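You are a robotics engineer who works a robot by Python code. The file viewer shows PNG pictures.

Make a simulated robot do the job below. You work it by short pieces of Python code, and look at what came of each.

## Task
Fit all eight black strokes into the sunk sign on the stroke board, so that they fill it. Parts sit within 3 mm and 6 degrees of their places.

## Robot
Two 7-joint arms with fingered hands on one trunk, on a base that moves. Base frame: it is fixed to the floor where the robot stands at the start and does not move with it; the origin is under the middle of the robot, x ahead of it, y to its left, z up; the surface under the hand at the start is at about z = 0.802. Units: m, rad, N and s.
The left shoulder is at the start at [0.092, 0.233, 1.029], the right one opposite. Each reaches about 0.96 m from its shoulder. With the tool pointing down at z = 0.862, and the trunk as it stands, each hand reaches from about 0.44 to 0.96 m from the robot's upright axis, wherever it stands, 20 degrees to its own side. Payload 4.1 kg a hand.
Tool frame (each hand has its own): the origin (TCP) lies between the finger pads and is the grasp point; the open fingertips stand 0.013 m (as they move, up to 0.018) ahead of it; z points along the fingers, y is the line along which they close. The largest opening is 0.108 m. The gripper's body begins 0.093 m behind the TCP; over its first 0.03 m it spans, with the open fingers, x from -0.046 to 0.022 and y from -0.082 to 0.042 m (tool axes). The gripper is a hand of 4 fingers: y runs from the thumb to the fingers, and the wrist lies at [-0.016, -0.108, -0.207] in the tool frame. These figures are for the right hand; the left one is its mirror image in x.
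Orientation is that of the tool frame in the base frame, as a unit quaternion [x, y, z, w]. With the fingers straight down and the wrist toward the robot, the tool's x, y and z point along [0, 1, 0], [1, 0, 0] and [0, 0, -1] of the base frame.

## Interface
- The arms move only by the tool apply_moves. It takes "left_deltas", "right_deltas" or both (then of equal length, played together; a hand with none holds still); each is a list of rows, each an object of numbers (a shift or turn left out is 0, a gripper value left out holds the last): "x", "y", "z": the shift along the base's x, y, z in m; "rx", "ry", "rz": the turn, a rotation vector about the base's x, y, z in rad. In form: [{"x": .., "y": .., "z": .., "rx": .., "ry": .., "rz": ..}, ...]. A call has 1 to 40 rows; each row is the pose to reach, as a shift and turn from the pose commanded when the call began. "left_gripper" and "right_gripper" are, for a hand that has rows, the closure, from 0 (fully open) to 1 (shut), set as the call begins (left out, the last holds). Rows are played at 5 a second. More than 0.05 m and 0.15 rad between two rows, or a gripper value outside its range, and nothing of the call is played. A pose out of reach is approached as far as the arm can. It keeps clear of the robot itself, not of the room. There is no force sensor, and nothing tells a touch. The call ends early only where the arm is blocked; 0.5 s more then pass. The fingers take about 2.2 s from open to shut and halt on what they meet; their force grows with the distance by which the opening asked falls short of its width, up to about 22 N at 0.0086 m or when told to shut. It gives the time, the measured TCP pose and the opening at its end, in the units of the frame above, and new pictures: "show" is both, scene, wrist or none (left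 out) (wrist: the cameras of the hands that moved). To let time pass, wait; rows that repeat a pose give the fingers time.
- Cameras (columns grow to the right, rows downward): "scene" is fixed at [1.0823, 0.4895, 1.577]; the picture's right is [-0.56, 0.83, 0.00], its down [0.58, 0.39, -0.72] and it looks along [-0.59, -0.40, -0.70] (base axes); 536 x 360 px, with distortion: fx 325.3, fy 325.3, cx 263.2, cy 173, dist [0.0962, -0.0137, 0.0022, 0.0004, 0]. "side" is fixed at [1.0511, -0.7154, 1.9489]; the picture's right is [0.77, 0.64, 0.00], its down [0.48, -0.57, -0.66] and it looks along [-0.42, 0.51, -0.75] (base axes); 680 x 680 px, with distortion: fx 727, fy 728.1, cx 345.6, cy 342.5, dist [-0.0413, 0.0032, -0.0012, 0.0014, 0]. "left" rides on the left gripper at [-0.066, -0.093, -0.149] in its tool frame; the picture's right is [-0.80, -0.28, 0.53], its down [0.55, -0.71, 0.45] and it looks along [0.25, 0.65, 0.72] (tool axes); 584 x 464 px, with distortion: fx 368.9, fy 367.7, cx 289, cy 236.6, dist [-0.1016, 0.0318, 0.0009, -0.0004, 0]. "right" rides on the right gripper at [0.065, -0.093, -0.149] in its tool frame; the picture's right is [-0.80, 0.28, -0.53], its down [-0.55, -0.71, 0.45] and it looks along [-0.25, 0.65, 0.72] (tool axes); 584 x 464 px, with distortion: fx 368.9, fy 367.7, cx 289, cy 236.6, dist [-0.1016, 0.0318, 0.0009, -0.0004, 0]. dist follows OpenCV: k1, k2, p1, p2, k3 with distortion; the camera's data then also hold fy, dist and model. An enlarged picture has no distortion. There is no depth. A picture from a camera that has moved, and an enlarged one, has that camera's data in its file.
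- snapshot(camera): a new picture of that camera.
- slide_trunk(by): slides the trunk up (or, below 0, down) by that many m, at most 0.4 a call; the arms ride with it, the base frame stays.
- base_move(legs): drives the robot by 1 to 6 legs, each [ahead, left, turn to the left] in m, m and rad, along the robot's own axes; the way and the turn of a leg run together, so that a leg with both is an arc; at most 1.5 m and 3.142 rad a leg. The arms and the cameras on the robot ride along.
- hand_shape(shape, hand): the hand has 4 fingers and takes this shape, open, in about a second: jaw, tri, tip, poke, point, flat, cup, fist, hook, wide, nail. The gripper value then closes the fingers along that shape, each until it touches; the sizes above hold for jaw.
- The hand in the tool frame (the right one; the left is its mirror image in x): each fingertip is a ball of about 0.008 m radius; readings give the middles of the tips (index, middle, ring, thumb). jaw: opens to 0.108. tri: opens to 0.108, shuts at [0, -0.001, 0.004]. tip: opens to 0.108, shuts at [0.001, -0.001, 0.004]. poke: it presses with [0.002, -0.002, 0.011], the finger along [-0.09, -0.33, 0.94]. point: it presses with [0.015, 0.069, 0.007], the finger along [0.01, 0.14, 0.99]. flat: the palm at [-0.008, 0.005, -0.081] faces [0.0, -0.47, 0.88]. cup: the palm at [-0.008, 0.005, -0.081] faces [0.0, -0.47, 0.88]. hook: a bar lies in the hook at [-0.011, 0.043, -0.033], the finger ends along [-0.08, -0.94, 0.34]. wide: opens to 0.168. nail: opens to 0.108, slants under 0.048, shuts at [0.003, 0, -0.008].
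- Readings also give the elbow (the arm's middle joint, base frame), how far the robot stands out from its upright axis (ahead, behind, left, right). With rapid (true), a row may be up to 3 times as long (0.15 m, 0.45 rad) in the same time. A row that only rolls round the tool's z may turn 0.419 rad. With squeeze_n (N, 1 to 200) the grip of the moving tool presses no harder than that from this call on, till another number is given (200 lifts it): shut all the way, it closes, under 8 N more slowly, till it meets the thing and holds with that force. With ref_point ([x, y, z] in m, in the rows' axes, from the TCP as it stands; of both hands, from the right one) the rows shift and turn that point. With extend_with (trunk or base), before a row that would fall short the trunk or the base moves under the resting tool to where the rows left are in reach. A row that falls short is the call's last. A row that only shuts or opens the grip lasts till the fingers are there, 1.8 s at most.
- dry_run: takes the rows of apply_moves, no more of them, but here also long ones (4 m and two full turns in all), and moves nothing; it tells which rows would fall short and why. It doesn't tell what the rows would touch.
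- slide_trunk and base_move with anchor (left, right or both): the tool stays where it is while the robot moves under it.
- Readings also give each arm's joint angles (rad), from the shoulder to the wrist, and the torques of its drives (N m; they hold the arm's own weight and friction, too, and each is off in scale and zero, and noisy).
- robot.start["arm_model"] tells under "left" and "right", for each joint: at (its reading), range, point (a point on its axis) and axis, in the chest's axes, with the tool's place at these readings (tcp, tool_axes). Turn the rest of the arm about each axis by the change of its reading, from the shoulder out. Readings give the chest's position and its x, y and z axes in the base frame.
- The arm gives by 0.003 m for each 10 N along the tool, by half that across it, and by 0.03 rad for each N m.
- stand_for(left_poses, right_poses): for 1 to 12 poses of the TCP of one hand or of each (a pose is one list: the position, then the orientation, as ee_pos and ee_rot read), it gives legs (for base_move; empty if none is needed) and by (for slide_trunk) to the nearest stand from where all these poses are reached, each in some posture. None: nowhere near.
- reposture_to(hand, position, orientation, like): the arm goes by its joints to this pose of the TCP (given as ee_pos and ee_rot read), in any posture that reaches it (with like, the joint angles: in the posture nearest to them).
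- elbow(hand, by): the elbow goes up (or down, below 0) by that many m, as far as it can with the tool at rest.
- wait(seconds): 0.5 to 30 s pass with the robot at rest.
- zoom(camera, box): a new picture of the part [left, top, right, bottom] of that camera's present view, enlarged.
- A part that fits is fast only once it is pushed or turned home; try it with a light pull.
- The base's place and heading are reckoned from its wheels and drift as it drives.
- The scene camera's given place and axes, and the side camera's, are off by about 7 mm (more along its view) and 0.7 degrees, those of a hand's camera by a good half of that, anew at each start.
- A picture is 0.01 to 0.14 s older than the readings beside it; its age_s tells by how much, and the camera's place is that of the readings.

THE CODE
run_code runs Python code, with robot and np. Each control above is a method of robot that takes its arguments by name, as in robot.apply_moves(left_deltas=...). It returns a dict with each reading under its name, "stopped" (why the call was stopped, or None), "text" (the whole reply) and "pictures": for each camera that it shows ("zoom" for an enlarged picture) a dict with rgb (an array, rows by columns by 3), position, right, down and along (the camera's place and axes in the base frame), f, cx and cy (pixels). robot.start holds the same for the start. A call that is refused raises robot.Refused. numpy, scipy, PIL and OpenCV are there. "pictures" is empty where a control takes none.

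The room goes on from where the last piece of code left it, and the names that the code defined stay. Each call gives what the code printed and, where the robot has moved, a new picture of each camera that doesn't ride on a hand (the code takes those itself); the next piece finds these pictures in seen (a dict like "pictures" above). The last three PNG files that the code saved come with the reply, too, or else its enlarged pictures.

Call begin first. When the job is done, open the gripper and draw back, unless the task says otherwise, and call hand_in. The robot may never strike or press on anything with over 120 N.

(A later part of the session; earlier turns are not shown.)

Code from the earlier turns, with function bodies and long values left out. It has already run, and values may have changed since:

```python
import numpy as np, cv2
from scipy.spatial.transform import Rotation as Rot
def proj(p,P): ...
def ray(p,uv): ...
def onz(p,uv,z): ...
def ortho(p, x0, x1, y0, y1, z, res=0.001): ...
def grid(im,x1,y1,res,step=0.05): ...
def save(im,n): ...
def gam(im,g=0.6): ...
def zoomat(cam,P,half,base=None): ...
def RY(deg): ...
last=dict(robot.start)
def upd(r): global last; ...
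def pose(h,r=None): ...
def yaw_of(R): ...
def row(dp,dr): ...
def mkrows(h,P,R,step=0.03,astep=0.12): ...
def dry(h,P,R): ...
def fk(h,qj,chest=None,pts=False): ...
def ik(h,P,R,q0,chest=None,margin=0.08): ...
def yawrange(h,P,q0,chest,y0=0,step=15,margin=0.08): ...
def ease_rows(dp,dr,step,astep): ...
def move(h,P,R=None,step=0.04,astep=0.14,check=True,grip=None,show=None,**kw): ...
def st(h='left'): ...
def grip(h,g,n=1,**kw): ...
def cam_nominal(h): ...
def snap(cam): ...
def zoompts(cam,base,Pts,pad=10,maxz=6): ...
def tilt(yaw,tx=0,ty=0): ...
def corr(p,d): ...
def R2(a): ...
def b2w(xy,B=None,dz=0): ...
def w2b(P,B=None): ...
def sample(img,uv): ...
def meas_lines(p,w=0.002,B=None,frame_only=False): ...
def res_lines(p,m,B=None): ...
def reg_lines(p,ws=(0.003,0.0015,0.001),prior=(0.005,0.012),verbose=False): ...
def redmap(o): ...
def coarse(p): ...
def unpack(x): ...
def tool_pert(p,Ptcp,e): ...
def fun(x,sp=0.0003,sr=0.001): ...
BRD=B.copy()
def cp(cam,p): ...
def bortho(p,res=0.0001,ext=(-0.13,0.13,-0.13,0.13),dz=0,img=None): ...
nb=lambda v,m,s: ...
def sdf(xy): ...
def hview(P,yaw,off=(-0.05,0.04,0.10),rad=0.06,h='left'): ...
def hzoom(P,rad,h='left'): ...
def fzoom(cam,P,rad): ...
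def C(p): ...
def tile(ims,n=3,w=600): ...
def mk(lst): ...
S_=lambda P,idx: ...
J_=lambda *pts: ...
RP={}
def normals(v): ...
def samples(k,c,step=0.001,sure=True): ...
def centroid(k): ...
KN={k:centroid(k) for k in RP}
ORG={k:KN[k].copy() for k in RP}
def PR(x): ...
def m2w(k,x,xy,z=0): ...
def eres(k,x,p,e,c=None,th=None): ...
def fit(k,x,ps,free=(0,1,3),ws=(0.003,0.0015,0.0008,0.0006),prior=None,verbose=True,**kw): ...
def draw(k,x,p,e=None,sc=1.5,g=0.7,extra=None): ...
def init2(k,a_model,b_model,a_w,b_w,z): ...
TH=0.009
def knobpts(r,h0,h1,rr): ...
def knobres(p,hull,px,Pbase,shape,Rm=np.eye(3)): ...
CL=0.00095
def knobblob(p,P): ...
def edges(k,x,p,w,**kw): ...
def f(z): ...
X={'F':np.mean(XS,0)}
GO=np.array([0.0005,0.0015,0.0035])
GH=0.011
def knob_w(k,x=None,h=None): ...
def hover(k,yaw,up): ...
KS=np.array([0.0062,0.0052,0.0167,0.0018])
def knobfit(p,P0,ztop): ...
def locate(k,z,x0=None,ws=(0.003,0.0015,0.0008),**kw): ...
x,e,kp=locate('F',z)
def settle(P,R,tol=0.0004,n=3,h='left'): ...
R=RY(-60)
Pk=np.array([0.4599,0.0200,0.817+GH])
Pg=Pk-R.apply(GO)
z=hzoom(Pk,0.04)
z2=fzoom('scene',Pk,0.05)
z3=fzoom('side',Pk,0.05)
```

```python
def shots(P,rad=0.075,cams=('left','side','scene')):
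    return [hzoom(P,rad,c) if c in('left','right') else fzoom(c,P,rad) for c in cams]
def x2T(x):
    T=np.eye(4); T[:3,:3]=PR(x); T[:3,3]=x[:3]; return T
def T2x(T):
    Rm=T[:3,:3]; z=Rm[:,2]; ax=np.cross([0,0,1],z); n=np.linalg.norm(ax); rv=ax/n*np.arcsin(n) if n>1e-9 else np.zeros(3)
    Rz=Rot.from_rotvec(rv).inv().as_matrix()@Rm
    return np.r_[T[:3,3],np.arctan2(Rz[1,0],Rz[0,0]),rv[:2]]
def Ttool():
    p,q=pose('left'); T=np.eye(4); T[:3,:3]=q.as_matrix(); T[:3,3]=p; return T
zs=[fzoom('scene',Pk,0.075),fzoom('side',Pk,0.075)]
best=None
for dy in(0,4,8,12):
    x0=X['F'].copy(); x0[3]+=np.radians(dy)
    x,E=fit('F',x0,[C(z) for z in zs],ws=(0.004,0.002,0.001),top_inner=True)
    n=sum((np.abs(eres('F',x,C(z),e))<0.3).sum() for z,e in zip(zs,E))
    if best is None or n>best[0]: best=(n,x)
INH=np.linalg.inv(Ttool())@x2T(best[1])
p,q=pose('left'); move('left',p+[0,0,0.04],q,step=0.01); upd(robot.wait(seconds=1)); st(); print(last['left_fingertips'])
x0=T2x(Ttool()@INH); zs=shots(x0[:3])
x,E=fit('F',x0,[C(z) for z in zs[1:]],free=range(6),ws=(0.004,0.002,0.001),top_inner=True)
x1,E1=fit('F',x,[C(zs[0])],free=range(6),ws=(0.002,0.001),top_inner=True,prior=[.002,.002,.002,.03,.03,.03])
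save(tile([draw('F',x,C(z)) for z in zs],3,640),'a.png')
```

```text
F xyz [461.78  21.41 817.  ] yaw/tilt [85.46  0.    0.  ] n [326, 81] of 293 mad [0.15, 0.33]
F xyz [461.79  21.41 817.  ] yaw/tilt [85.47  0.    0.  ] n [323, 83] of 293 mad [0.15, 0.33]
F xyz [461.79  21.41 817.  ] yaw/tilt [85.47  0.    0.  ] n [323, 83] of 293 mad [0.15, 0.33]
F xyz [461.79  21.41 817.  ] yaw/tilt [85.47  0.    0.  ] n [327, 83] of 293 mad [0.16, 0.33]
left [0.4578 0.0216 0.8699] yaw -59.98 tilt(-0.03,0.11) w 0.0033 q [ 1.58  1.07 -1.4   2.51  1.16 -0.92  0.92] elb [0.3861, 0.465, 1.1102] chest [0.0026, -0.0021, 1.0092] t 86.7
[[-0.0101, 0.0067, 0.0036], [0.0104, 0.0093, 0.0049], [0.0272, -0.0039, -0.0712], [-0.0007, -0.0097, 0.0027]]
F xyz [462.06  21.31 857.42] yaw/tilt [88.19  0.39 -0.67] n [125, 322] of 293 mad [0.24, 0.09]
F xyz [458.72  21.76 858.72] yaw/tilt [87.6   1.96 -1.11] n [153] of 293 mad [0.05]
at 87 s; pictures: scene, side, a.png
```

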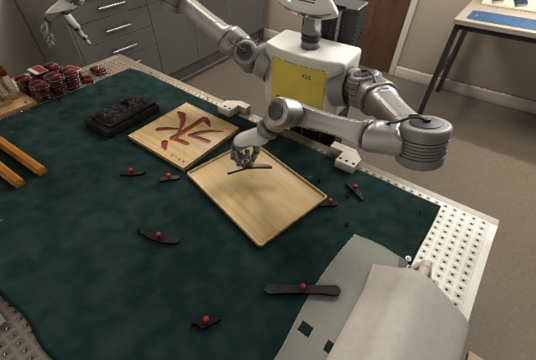

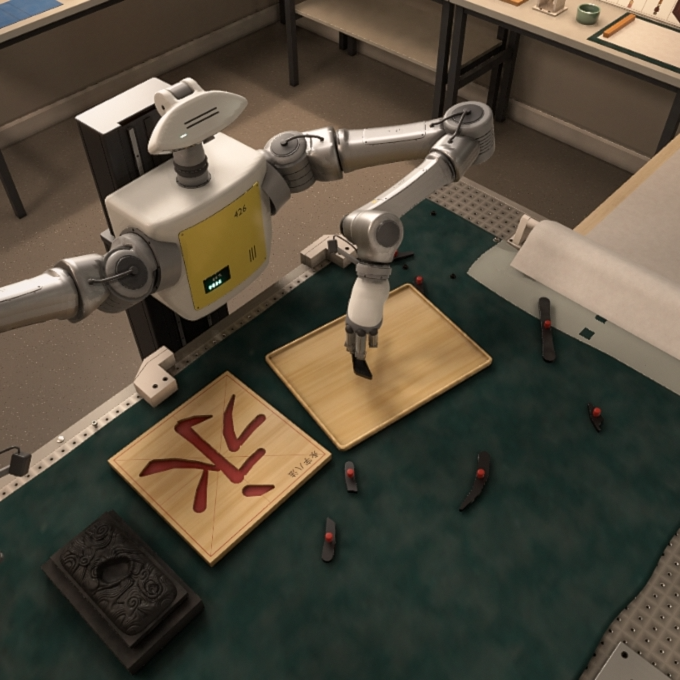

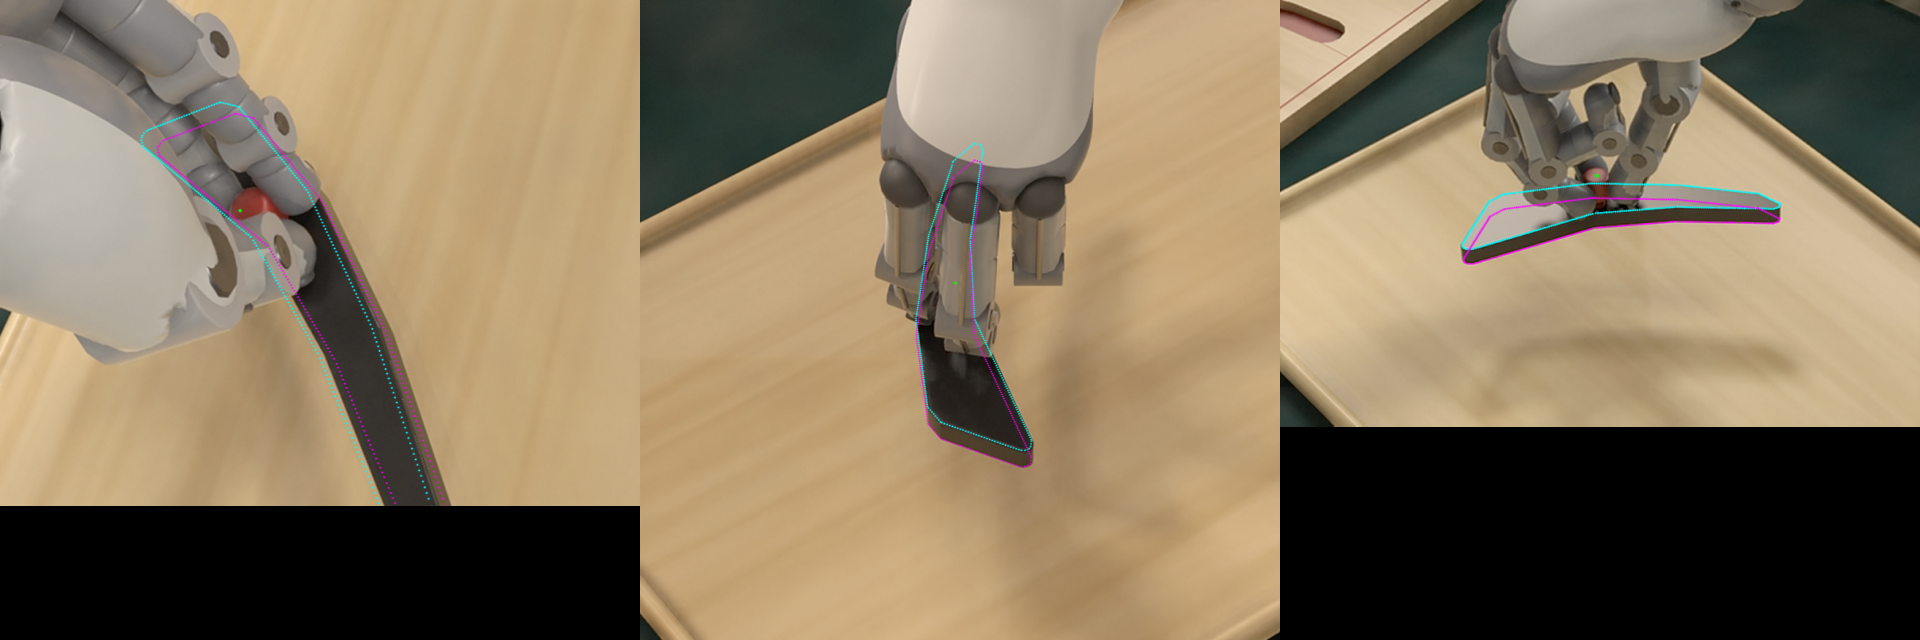

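```python
def meas(k,x0,cams=('side','scene'),rad=0.08,ws=(0.003,0.0015,0.0007),pr=None):
    zs=shots(x0[:3],rad,cams)
    x,E=fit(k,x0,[C(z) for z in zs],free=range(6),ws=ws,top_inner=True,prior=pr or [.003,.003,.003,.1,.03,.03])
    return x,zs,E
def inh_print(T):
    print('   in hand: t',(T[:3,3]*1000).round(2),'rot',np.degrees(T2x(np.diag([1,-1,-1,1.])@T)[3:]).round(2))
INH=np.linalg.inv(Ttool())@x2T(x); inh_print(INH)
for i in range(2):
    upd(robot.wait(seconds=3)); x,zs,E=meas('F',T2x(Ttool()@INH)); INH=np.linalg.inv(Ttool())@x2T(x); inh_print(INH); print(last['left_gripper_width'],last['left_fingertips'])
move('left',[0.55,0.05,0.88],RY(-110),step=0.025,astep=0.1); upd(robot.wait(seconds=1)); st()
x,zs,E=meas('F',T2x(Ttool()@INH)); INH=np.linalg.inv(Ttool())@x2T(x); inh_print(INH); print(last['left_gripper_width'],last['left_fingertips'])
save(tile([draw('F',x,C(z)) for z in zs],2,800),'a.png')
```

```text
in hand: t [ 3.54  2.41 12.47] rot [58.17 -0.11 -0.75]
F xyz [462.21  21.28 857.65] yaw/tilt [86.26  1.69 -0.32] n [170, 346] of 293 mad [0.15, 0.09]
   in hand: t [ 3.65  2.5  12.25] rot [56.24  1.2  -1.09]
0.0022 [[-0.0096, 0.0053, 0.0043], [0.0089, 0.0101, 0.0043], [0.0272, -0.0039, -0.0712], [-0.0007, -0.0097, 0.0027]]
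F xyz [462.15  21.46 857.71] yaw/tilt [85.24  1.69  0.27] n [153, 351] of 293 mad [0.2, 0.09]
   in hand: t [ 3.69  2.32 12.18] rot [55.22  1.49 -0.59]
0.0023 [[-0.0096, 0.0053, 0.0043], [0.0089, 0.0101, 0.0043], [0.0272, -0.0039, -0.0712], [-0.0007, -0.0097, 0.0027]]
left [0.5505 0.0498 0.8798] yaw -109.81 tilt(-0.13,-0.09) w 0.0021 q [ 1.55  0.96 -1.21  1.89  2.19 -1.12 -0.75] elb [0.4096, 0.4343, 1.0916] chest [0.0029, -0.0014, 1.0041] t 97.0
F xyz [552.94  47.09 867.72] yaw/tilt [35.92  1.52 -1.08] n [242, 320] of 293 mad [0.1, 0.15]
   in hand: t [ 3.23  1.69 12.08] rot [55.73  1.93 -0.6 ]
0.0021 [[-0.0107, 0.0062, 0.0039], [0.009, 0.0092, 0.0042], [0.0272, -0.0039, -0.0712], [-0.0007, -0.0097, 0.0027]]
at 97 s; pictures: scene, side, a.png
```

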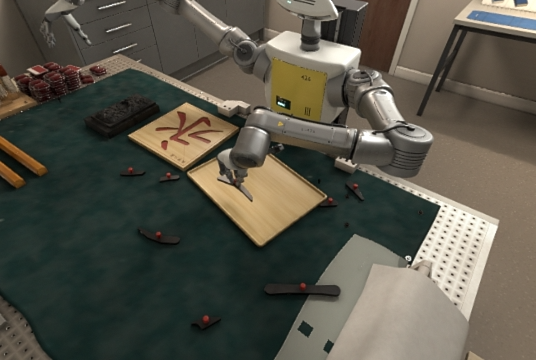

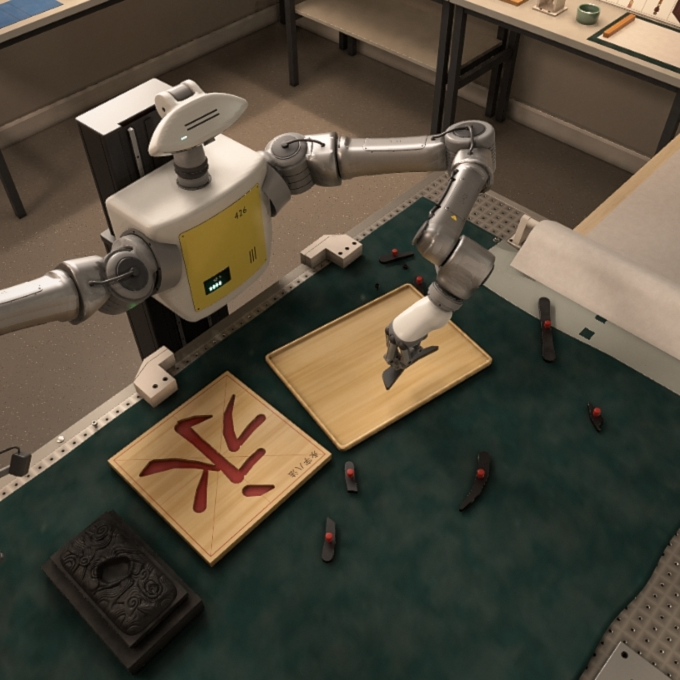

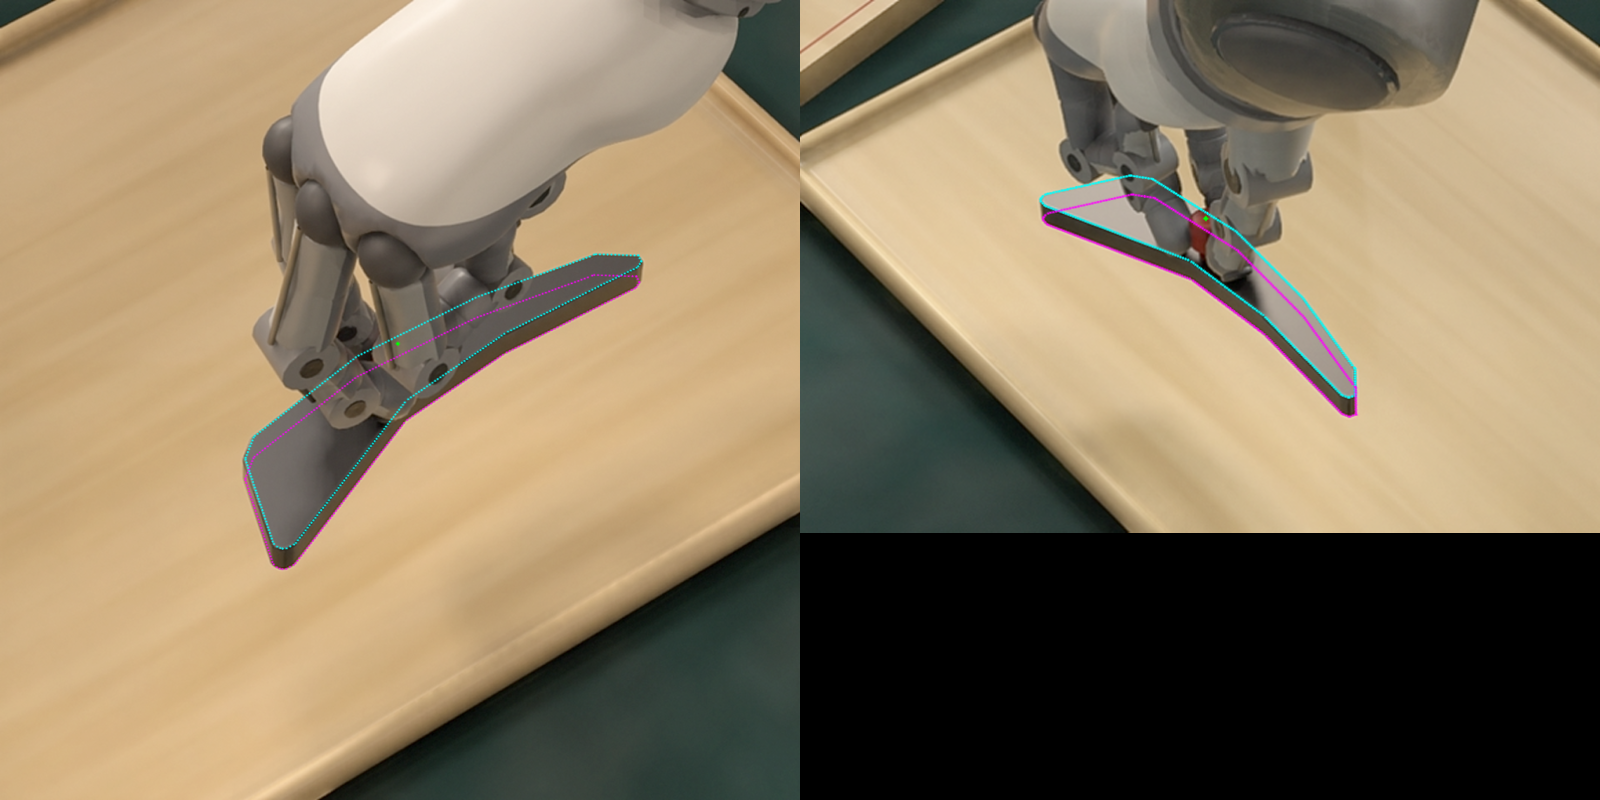

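```python
move('left',[0.55,0.05,0.84],RY(-100),step=0.02,astep=0.1); st()
def chk(k='F',cams=('side','scene')):
    global INH
    zs=shots(T2x(Ttool()@INH)[:3],0.08,cams)
    x,E=fit(k,T2x(Ttool()@INH),[C(z) for z in zs],free=range(6),ws=(0.003,0.0015,0.0007),top_inner=True,prior=[.003,.003,.003,.1,.03,.03],verbose=False)
    INH=np.linalg.inv(Ttool())@x2T(x); inh_print(INH); print('      ',last['time_s'],last['left_gripper_width'],last['left_fingertips'],(x[:3]*1000).round(2),np.degrees(x[3:]).round(2)); return x,zs
for i in range(4):
    upd(robot.wait(seconds=1.5)); chk()
for i in range(3):
    upd(robot.apply_moves(left_deltas=[row([0.001,0,0],[0,0,0])]*2)); chk()
```

```text
left [0.5509 0.0499 0.8413] yaw -100.33 tilt(0.22,-0.13) w 0.0019 q [ 1.51  0.99 -1.3   1.99  2.03 -0.94 -0.56] elb [0.402, 0.4483, 1.0862] chest [0.0031, -0.0012, 1.0084] t 98.9
   in hand: t [ 3.84  1.57 13.83] rot [57.39  1.53 -1.34]
       100.4 0.0015 [[-0.011, 0.0053, 0.0039], [0.0095, 0.009, 0.0039], [0.0272, -0.0039, -0.0712], [-0.0007, -0.0097, 0.0027]] [554.35  47.64 827.49] [47.06  1.13 -1.81]
   in hand: t [ 3.55  1.45 13.83] rot [56.95  2.27 -0.86]
       101.9 0.0015 [[-0.0103, 0.0067, 0.0045], [0.0095, 0.009, 0.0039], [0.0272, -0.0039, -0.0712], [-0.0007, -0.0097, 0.0027]] [554.08  47.7  827.48] [46.63  1.95 -1.47]
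   in hand: t [ 3.69  1.48 13.73] rot [56.81  2.22 -0.89]
       103.4 0.0023 [[-0.0103, 0.0067, 0.0045], [0.0095, 0.009, 0.0039], [0.0272, -0.0039, -0.0712], [-0.0007, -0.0097, 0.0027]] [554.22  47.65 827.59] [46.49  1.89 -1.5 ]
   in hand: t [ 3.78  1.44 13.56] rot [57.04  1.92 -0.49]
       104.9 0.0033 [[-0.0093, 0.0062, 0.0041], [0.0084, 0.0087, 0.004], [0.0272, -0.0039, -0.0712], [-0.0007, -0.0097, 0.0027]] [554.31  47.68 827.76] [46.72  1.67 -1.05]
   in hand: t [ 2.51  0.79 13.41] rot [55.8   1.69 -0.98]
       106.5 0.0023 [[-0.0094, 0.0065, 0.0041], [0.0084, 0.0087, 0.004], [0.0272, -0.0039, -0.0712], [-0.0007, -0.0097, 0.0027]] [553.88  47.94 826.5 ] [45.48  1.35 -1.48]
   in hand: t [ 4.6   2.86 12.97] rot [55.5   1.56 -1.  ]
       107.4 0.0012 [[-0.0094, 0.0065, 0.0041], [0.0084, 0.0087, 0.004], [0.0272, -0.0039, -0.0712], [-0.0007, -0.0097, 0.0027]] [554.97  48.04 826.95] [45.17  1.22 -1.48]
   in hand: t [ 4.5   1.24 13.04] rot [55.55  1.89 -1.09]
       108.3 0.0015 [[-0.0103, 0.0065, 0.005], [0.0084, 0.0087, 0.004], [0.0272, -0.0039, -0.0712], [-0.0007, -0.0097, 0.0027]] [555.96  47.14 827.28] [45.23  1.53 -1.63]
at 108 s; pictures: scene, side, 217_zoom.png, 219_zoom.png, 220_zoom.png
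```

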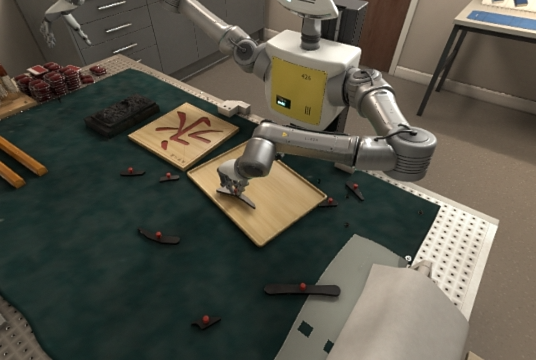

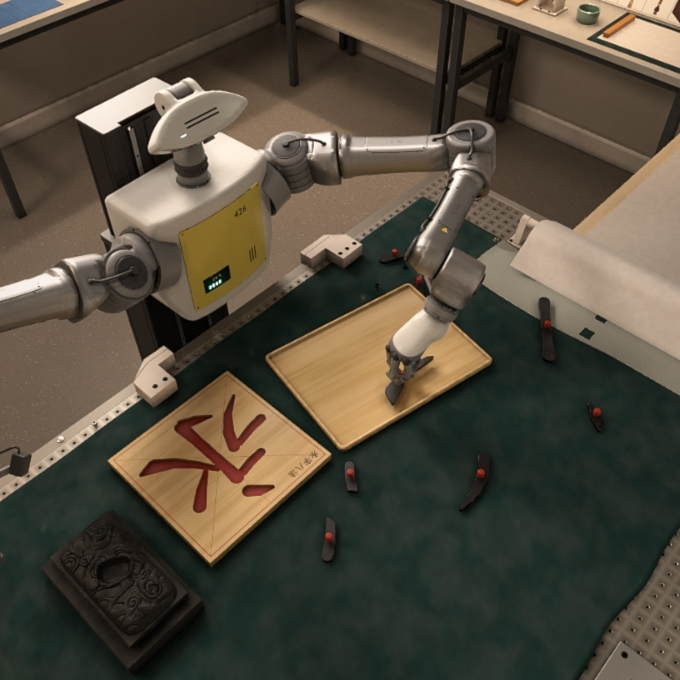

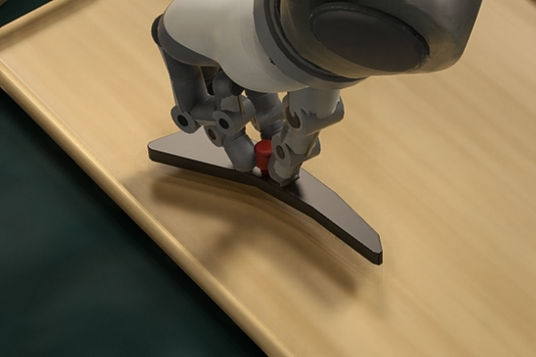

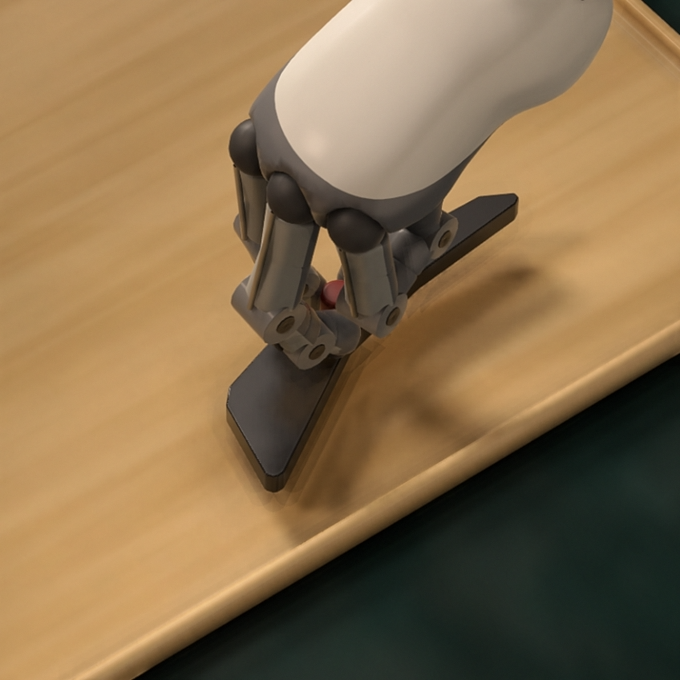

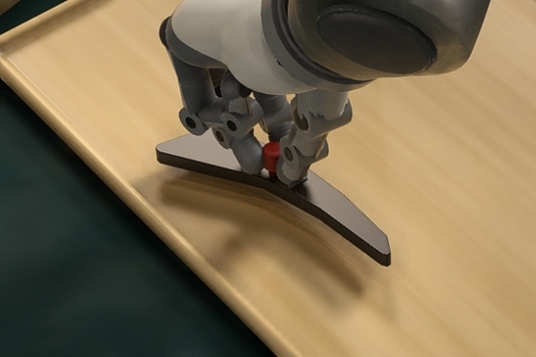

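```python
move('left',[0.52,0.06,0.836],RY(-100),step=0.02,astep=0.1); st()
chk()
grip('left',1.0,5,squeeze_n=14); chk()
for i in range(3):
    upd(robot.wait(seconds=1.5)); x,zs=chk()
for i in range(3):
    upd(robot.apply_moves(left_deltas=[row([0.001,0,0],[0,0,0])]*2)); x,zs=chk()
z=hzoom(x[:3],0.03)
save(tile([z['rgb']]+[draw('F',x,C(z)) for z in zs],3,640),'a.png')
```

```text
left [0.5211 0.0605 0.8375] yaw -99.87 tilt(-0.08,0.35) w 0.0008 q [ 1.5   1.05 -1.3   2.11  1.98 -0.91 -0.49] elb [0.3899, 0.4656, 1.0865] chest [0.003, -0.0012, 1.0084] t 109.4
   in hand: t [ 3.31  1.93 14.81] rot [55.75  1.16 -0.98]
       109.4 0.0008 [[-0.0103, 0.0065, 0.005], [0.0086, 0.0103, 0.004], [0.0272, -0.0039, -0.0712], [-0.0007, -0.0097, 0.0027]] [524.01  58.12 822.67] [45.88  1.33 -1.08]
   in hand: t [ 3.7   1.91 14.08] rot [56.24  2.4  -1.07]
       110.9 0.0011 [[-0.0099, 0.0049, 0.004], [0.0087, 0.0094, 0.0038], [0.0272, -0.0039, -0.0712], [-0.0013, -0.0075, 0.0034]] [524.39  58.07 823.4 ] [46.37  2.53 -1.38]
   in hand: t [ 3.69  1.77 14.08] rot [56.17  2.64 -0.65]
       112.4 0.0006 [[-0.0099, 0.0049, 0.004], [0.0087, 0.0094, 0.0038], [0.0272, -0.0039, -0.0712], [-0.0013, -0.0075, 0.0034]] [524.38  58.21 823.39] [46.3   2.85 -0.9 ]
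   in hand: t [ 3.44  1.83 14.5 ] rot [56.27  2.47 -0.47]
       113.9 0.0006 [[-0.0099, 0.0049, 0.004], [0.0087, 0.0094, 0.0038], [0.0272, -0.0039, -0.0712], [-0.0013, -0.0075, 0.0034]] [524.15  58.19 823.09] [46.39  2.7  -0.81]
   in hand: t [ 3.45  1.78 14.26] rot [55.79  2.26 -0.06]
       115.4 0.0008 [[-0.0099, 0.0049, 0.004], [0.0087, 0.0094, 0.0038], [0.0272, -0.0039, -0.0712], [-0.0013, -0.0075, 0.0034]] [524.17  58.24 823.32] [45.91  2.57 -0.36]
   in hand: t [ 3.15  0.67 13.48] rot [56.13  2.83 -0.65]
       116.3 0.0006 [[-0.0099, 0.0049, 0.004], [0.0087, 0.0094, 0.0038], [0.0272, -0.0039, -0.0712], [-0.0013, -0.0075, 0.0034]] [525.24  58.49 823.2 ] [46.25  3.04 -0.93]
   in hand: t [ 3.31 -0.61 12.38] rot [56.25  2.43 -0.64]
       117.2 0.001 [[-0.0099, 0.0049, 0.004], [0.0087, 0.0094, 0.0038], [0.0272, -0.0039, -0.0712], [-0.0002, -0.0102, 0.0022]] [526.35  59.11 823.12] [46.37  2.63 -0.96]
   in hand: t [ 3.49  0.78 12.78] rot [55.25  2.38 -0.66]
       118.1 0.0009 [[-0.0099, 0.0049, 0.004], [0.0087, 0.0094, 0.0038], [0.0272, -0.0039, -0.0712], [-0.0002, -0.0102, 0.0022]] [526.96  59.71 822.7 ] [45.37  2.59 -0.85]
at 118 s; pictures: scene, side, a.png
```

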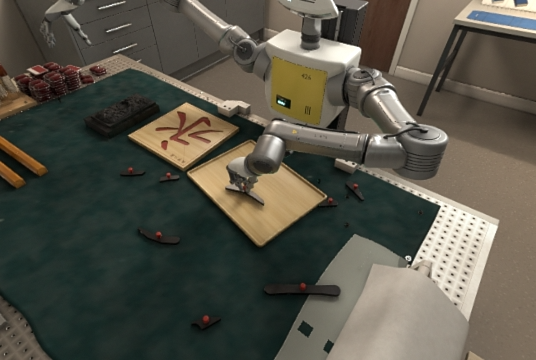

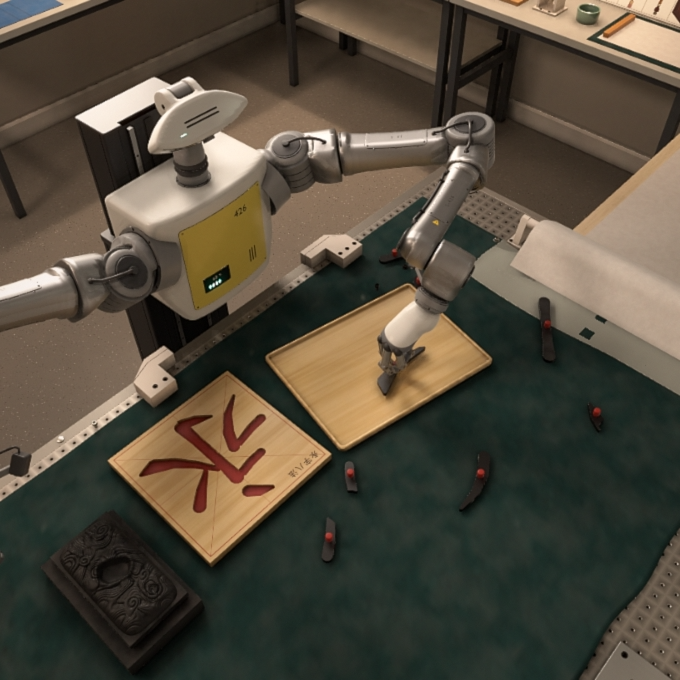

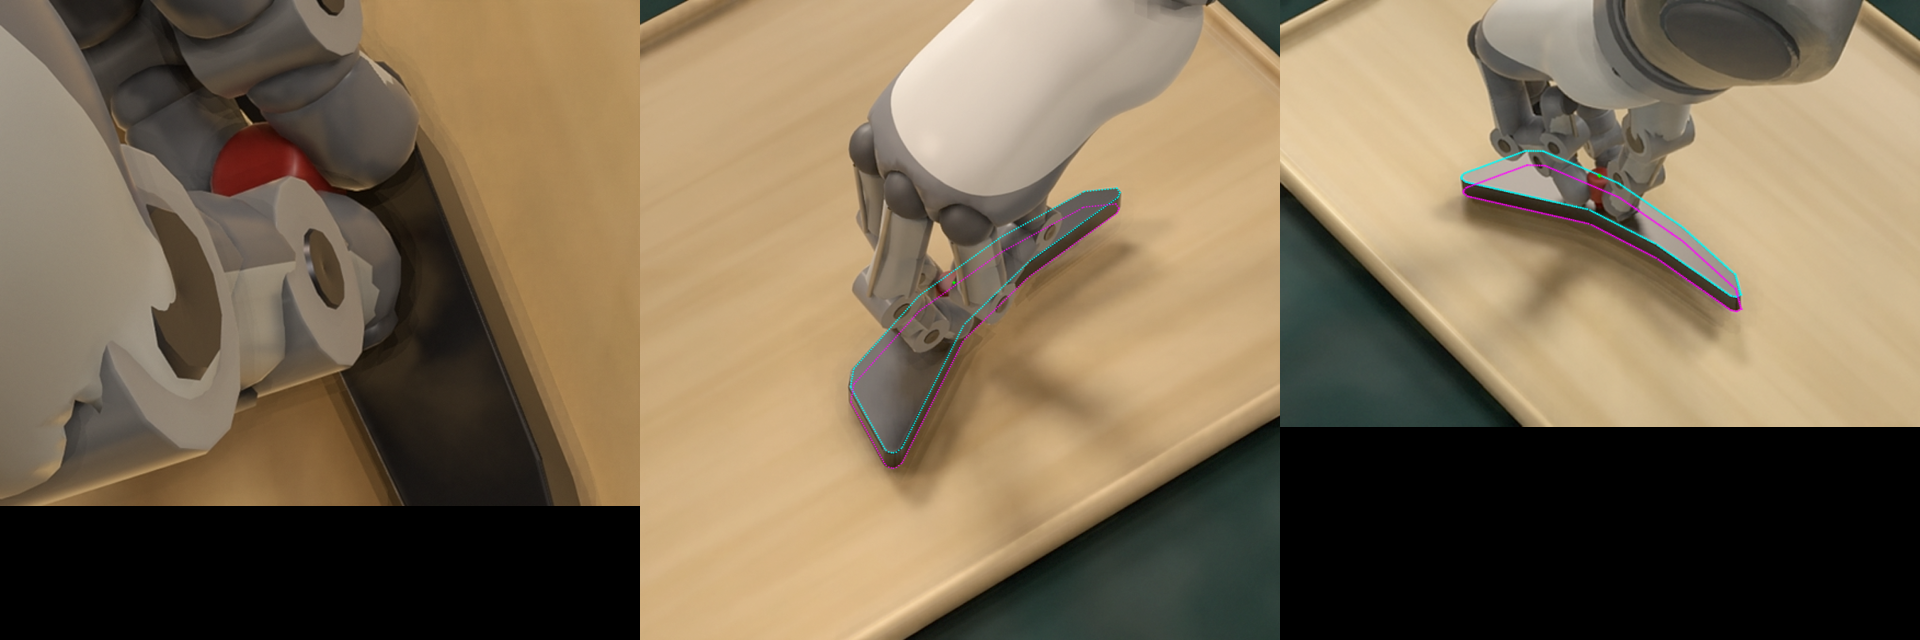

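```python
def servo(x,xd,step=0.01,astep=0.06,hold=1,gain=1.0,check=False):
    p,q=pose('left'); Rd=Rot.from_matrix(PR(xd)@PR(x).T); rv=Rd.as_rotvec()*gain; d=(xd[:3]-x[:3])*gain
    dp=d+Rot.from_rotvec(rv).apply(p-x[:3])-(p-x[:3])
    rows=ease_rows(dp,rv,step,astep); rows=(rows+[rows[-1]]*hold)[:40]
    if check:
        t=robot.dry_run(left_deltas=rows)['text']
        if 'every row is in reach' not in t: raise RuntimeError(t)
    return upd(robot.apply_moves(left_deltas=rows))
def nudge(d,rv=(0,0,0),step=0.004,hold=1,**kw):
    rows=ease_rows(np.array(d,float),np.array(rv,float),step,0.05); return upd(robot.apply_moves(left_deltas=(rows+[rows[-1]]*hold)[:40],**kw))
grip('left',1.0,2,squeeze_n=8)
x,zs=chk()
servo(x,np.array([0.525,0.06,0.8225,np.radians(12),0,0]),check=True); st(); x,zs=chk()
servo(x,np.r_[x[:2],0.8170,x[3],0,0],step=0.003); x,zs=chk()
save(tile([draw('F',x,C(z)) for z in zs],2,700),'a.png')
```

```text
in hand: t [ 3.64  1.52 13.14] rot [57.95  1.8  -0.78]
       119.0 0.0011 [[-0.0104, 0.0061, 0.0042], [0.0092, 0.0083, 0.0049], [0.0272, -0.0039, -0.0712], [-0.0002, -0.0102, 0.0022]] [527.1   58.96 822.45] [48.08  1.99 -0.99]
left [0.525  0.0626 0.8365] yaw -136.05 tilt(-2.06,-0.74) w 0.0001 q [ 1.44  0.87 -1.16  1.81  2.28 -1.37 -1.18] elb [0.4257, 0.4167, 1.0521] chest [0.0028, -0.001, 1.0113] t 122.9
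   in hand: t [ 2.56  1.04 13.91] rot [55.47  1.63 -2.85]
       122.9 0.0001 [[-0.0101, 0.0056, 0.0045], [0.0098, 0.0085, 0.0037], [0.0272, -0.0039, -0.0712], [-0.0012, -0.0115, 0.0046]] [525.52  59.85 822.59] [ 9.46 -1.67 -1.09]
   in hand: t [ 3.35  1.17 14.38] rot [53.99  1.69 -2.82]
       124.2 0.0001 [[-0.0101, 0.0056, 0.0045], [0.0094, 0.0084, 0.0057], [0.0272, -0.0039, -0.0712], [-0.0012, -0.0115, 0.0046]] [525.72  59.96 817.02] [ 8.05 -0.14  0.26]
at 124 s; pictures: scene, side, a.png
```

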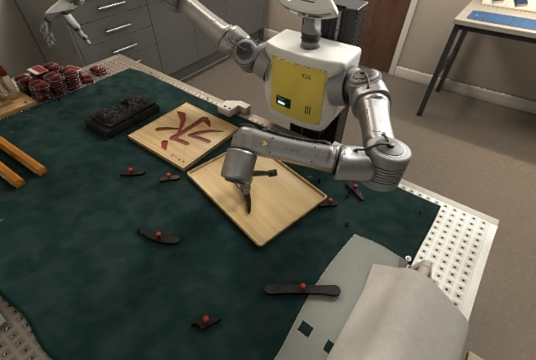

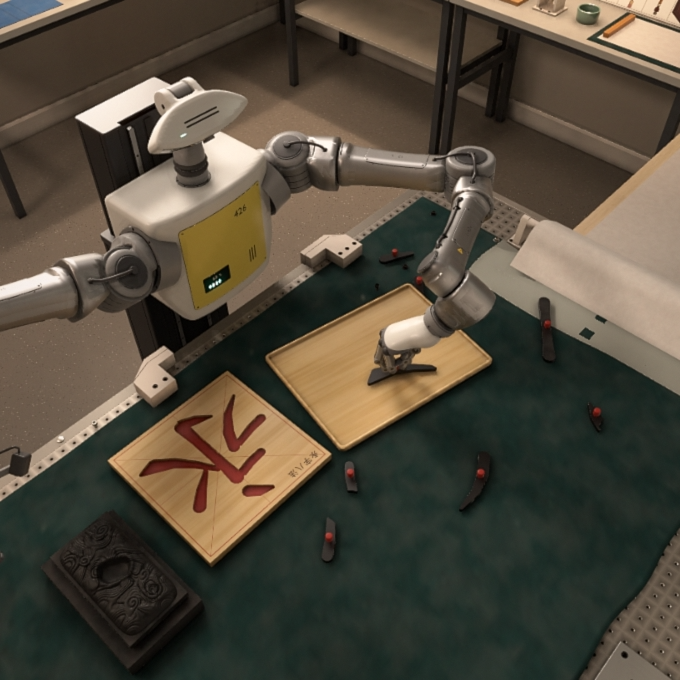

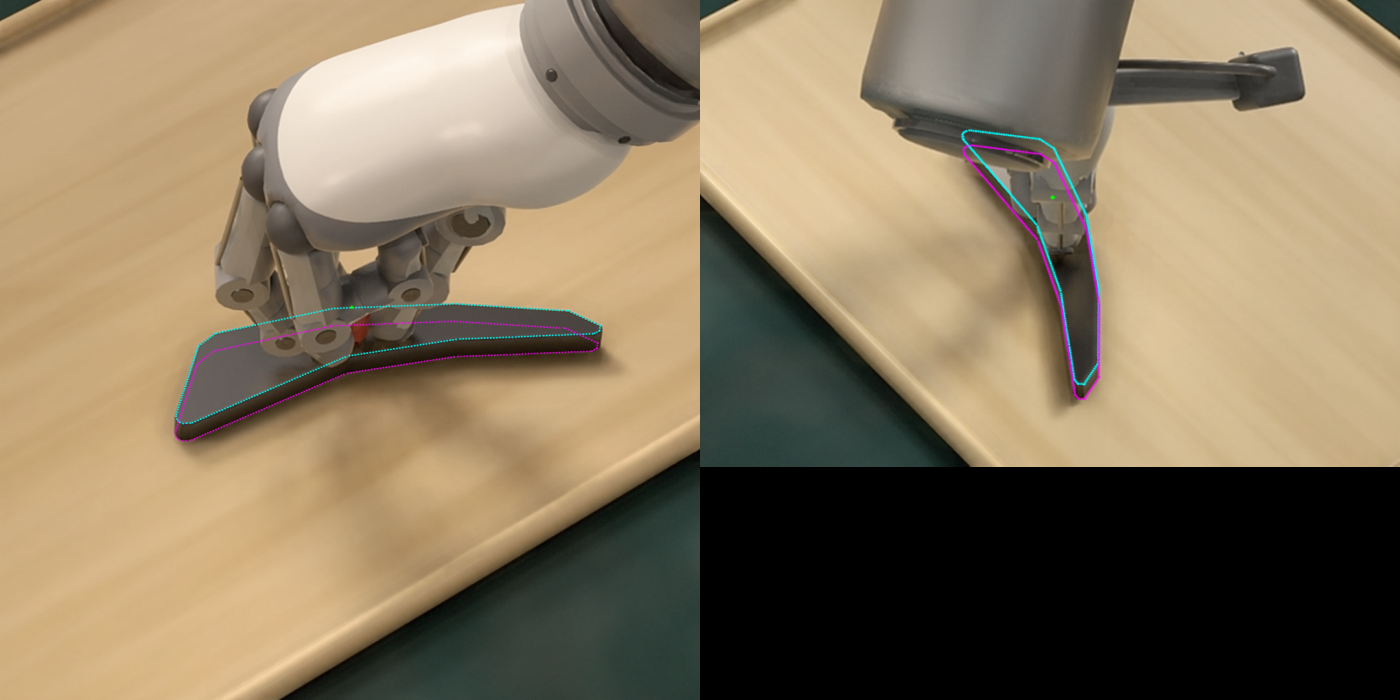

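```python
grip('left',0.76,4); print(last['left_gripper_width'],last['left_fingertips'])
nudge([0,0,0.035],step=0.01)
X['F']=np.r_[x[:2],0.817,x[3],0,0]
hover('F',-75,0.03); upd(robot.wait(seconds=0.5)); st()
zs=shots(knob_w('F'))
res=[locate('F',z) if z['cam']!='side' else None for z in zs]
save(tile([draw('F',res[2][0],C(z)) for z in zs],3,640),'a.png')
```

```text
0.027 [[-0.0087, 0.0208, 0.0041], [0.0095, 0.0213, 0.0043], [0.027, -0.0076, -0.0603], [0.001, -0.0223, 0.0035]]
left [0.5243 0.0632 0.8626] yaw -74.94 tilt(-0.03,0.23) w 0.027 q [ 1.63  1.15 -1.47  2.27  1.62 -0.72  0.18] elb [0.3673, 0.4815, 1.1277] chest [0.0037, -0.0023, 1.0081] t 131.2
F xyz [524.3   61.33 817.  ] yaw/tilt [7.71 0.   0.  ] n [294] of 293 mad [0.07]
   knob [522.91  62.96] res 0.18 in model [-46.18 -65.55] was [-45.9  -65.77]
F xyz [526.56  61.49 817.  ] yaw/tilt [7.32 0.   0.  ] n [191] of 293 mad [0.11]
   knob [525.12  61.9 ] res 0.19 in model [-46.4  -66.76] was [-45.9  -65.77]
at 131 s; pictures: scene, side, a.png
```

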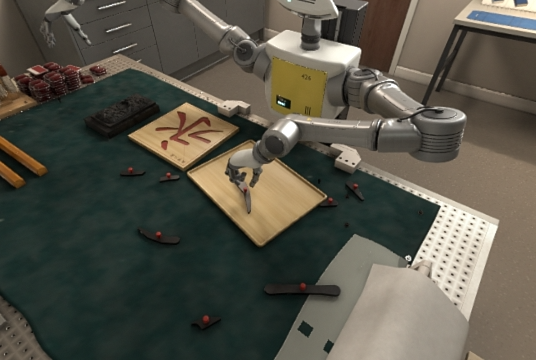

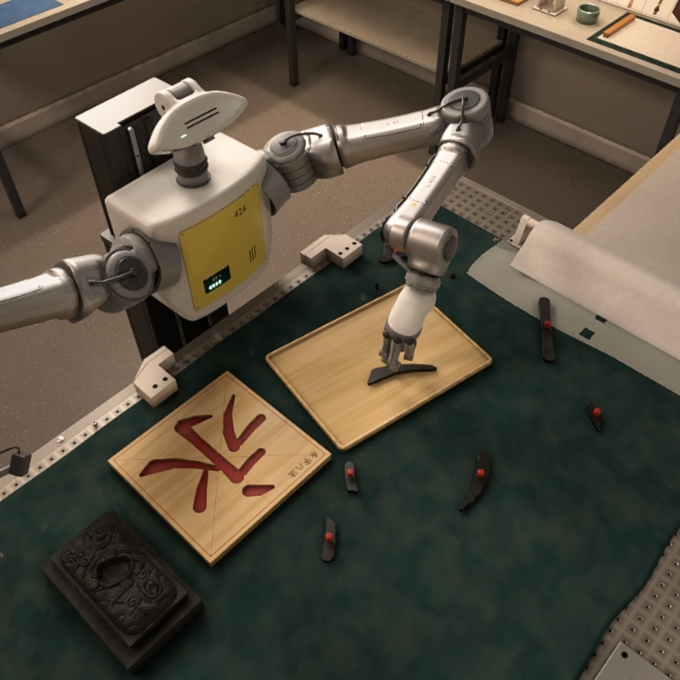

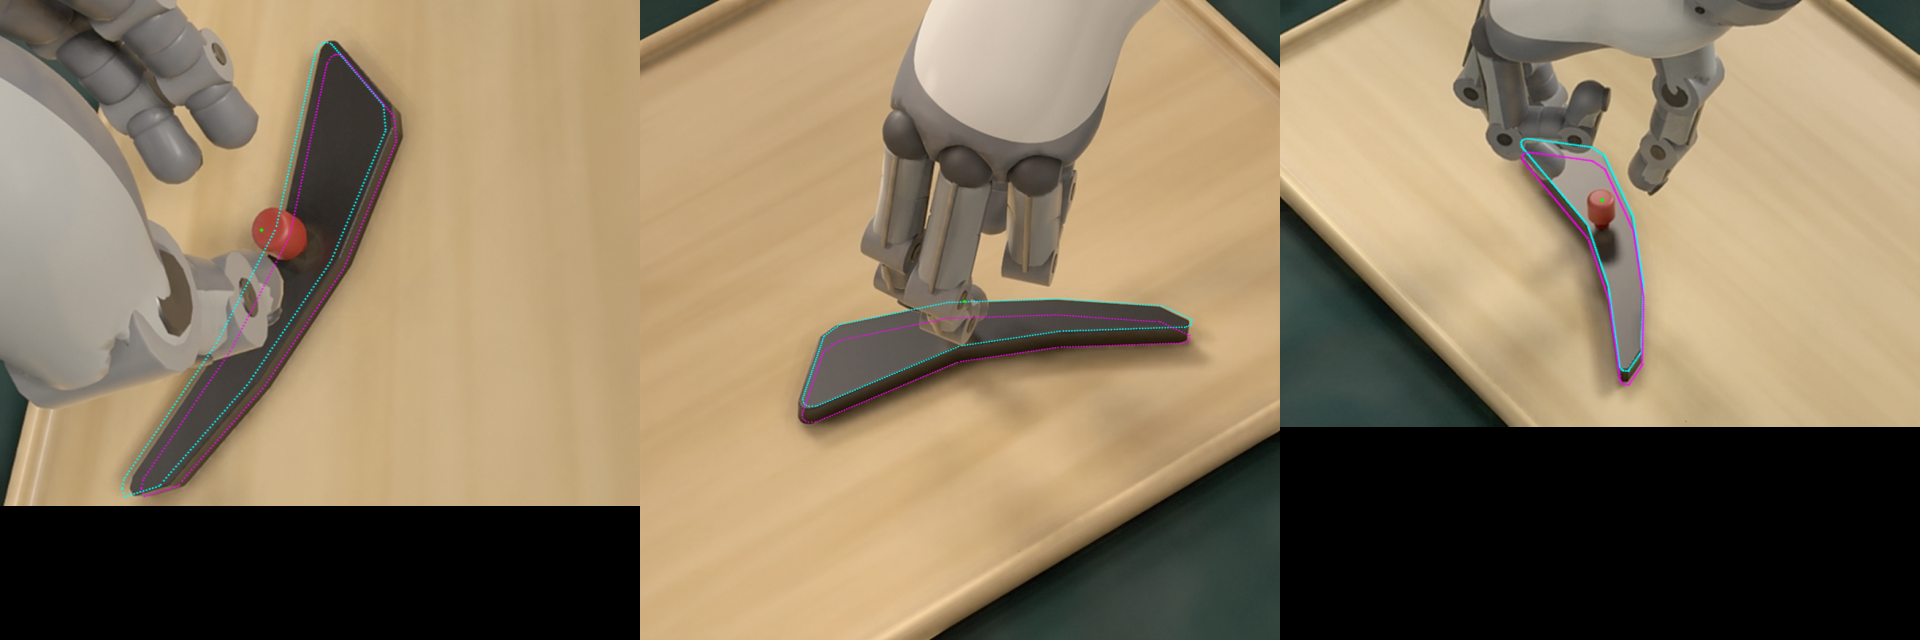

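```python
GO=np.array([0.0008,0.0008,0.0035]); GH=0.0115
def descend_grip(k,kp,ztop,sq=8):
    global INH
    p,q=pose('left'); Pg=np.r_[kp,ztop+GH]-q.apply(GO); d=Pg-p
    if np.linalg.norm(d[:2])>0.006: raise RuntimeError('knob far off: %s'%d)
    rows=[row([d[0],d[1],0],[0,0,0])]+[row([d[0],d[1],r['z']],[0,0,0]) for r in ease_rows(np.array([0,0,d[2]]),np.zeros(3),0.008,1)]
    rows+=[rows[-1]]
    t=robot.dry_run(left_deltas=rows)['text']
    if 'every row is in reach' not in t: raise RuntimeError(t)
    upd(robot.apply_moves(left_deltas=rows)); print('at grip',(pose('left')[0]-Pg)*1000)
    INH=np.linalg.inv(Ttool())@x2T(X[k])
    grip('left',1.0,6,squeeze_n=sq); print(last['left_gripper_width'],last['left_fingertips'])
def chk(k,cams=('side','scene'),search=False,rad=None,quiet=False):
    global INH
    x0=T2x(Ttool()@INH); rad=rad or max(0.05,np.linalg.norm(RP[k][0]-ORG[k],axis=1).max()*0.95)
    zs=shots(x0[:3],rad,cams); pp=[C(z) for z in zs]; best=None
    for dy in((0,-5,5,-10,10,-16,16) if search else (0,)):
        y=x0.copy(); y[3]+=np.radians(dy)
        x,E=fit(k,y,pp,free=range(6),ws=(0.004,0.0025,0.0015,0.0007) if search else (0.003,0.0015,0.0007),top_inner=True,prior=[.003,.003,.003,.1,.03,.03],verbose=False)
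        n=[int((np.abs(eres(k,x,p,e))<0.3).sum()) for p,e in zip(pp,E)]
        if best is None or sum(n)>sum(best[0]): best=(n,x)
    n,x=best; INH=np.linalg.inv(Ttool())@x2T(x)
    print(k,'t',last['time_s'],'xyz',(x[:3]*1000).round(2),'rot',np.degrees(x[3:]).round(2),'n',n,'of',len(samples(k,CL)[0]),'inhand',(INH[:3,3]*1000).round(1))
    return x,zs
def show(k,x,zs,n='a.png',w=None):
    save(tile([draw(k,x,C(z)) for z in zs],min(len(zs),3),w or (640 if len(zs)>2 else 850)),n)
def target(k,up):
    return np.r_[b2w(ORG[k],dz=TH+up),BRD[3],0,0]   # up: underside above the board's top
X['F']=res[0][0]
descend_grip('F',res[0][2],0.817)
nudge([0,0,0.04],step=0.01,hold=3)
x,zs=chk('F',search=True); show('F',x,zs); st()
```

```text
at grip [ 0.7687 -0.7096 -0.4027]
0.0049 [[-0.0085, 0.0059, 0.0033], [0.0104, 0.0087, 0.0039], [0.0272, -0.006, -0.0699], [-0.0011, -0.0109, 0.0026]]
F t 137.6 xyz [524.    60.98 856.02] rot [14.07  3.15  1.26] n [312, 133] of 293 inhand [ 2.2  1.  14.6]
left [0.5216 0.0613 0.8706] yaw -74.94 tilt(-0.03,0.23) w 0.0049 q [ 1.65  1.15 -1.46  2.28  1.65 -0.73  0.18] elb [0.3666, 0.4801, 1.1347] chest [0.0037, -0.0023, 1.0086] t 137.6
at 138 s; pictures: scene, side, a.png
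```

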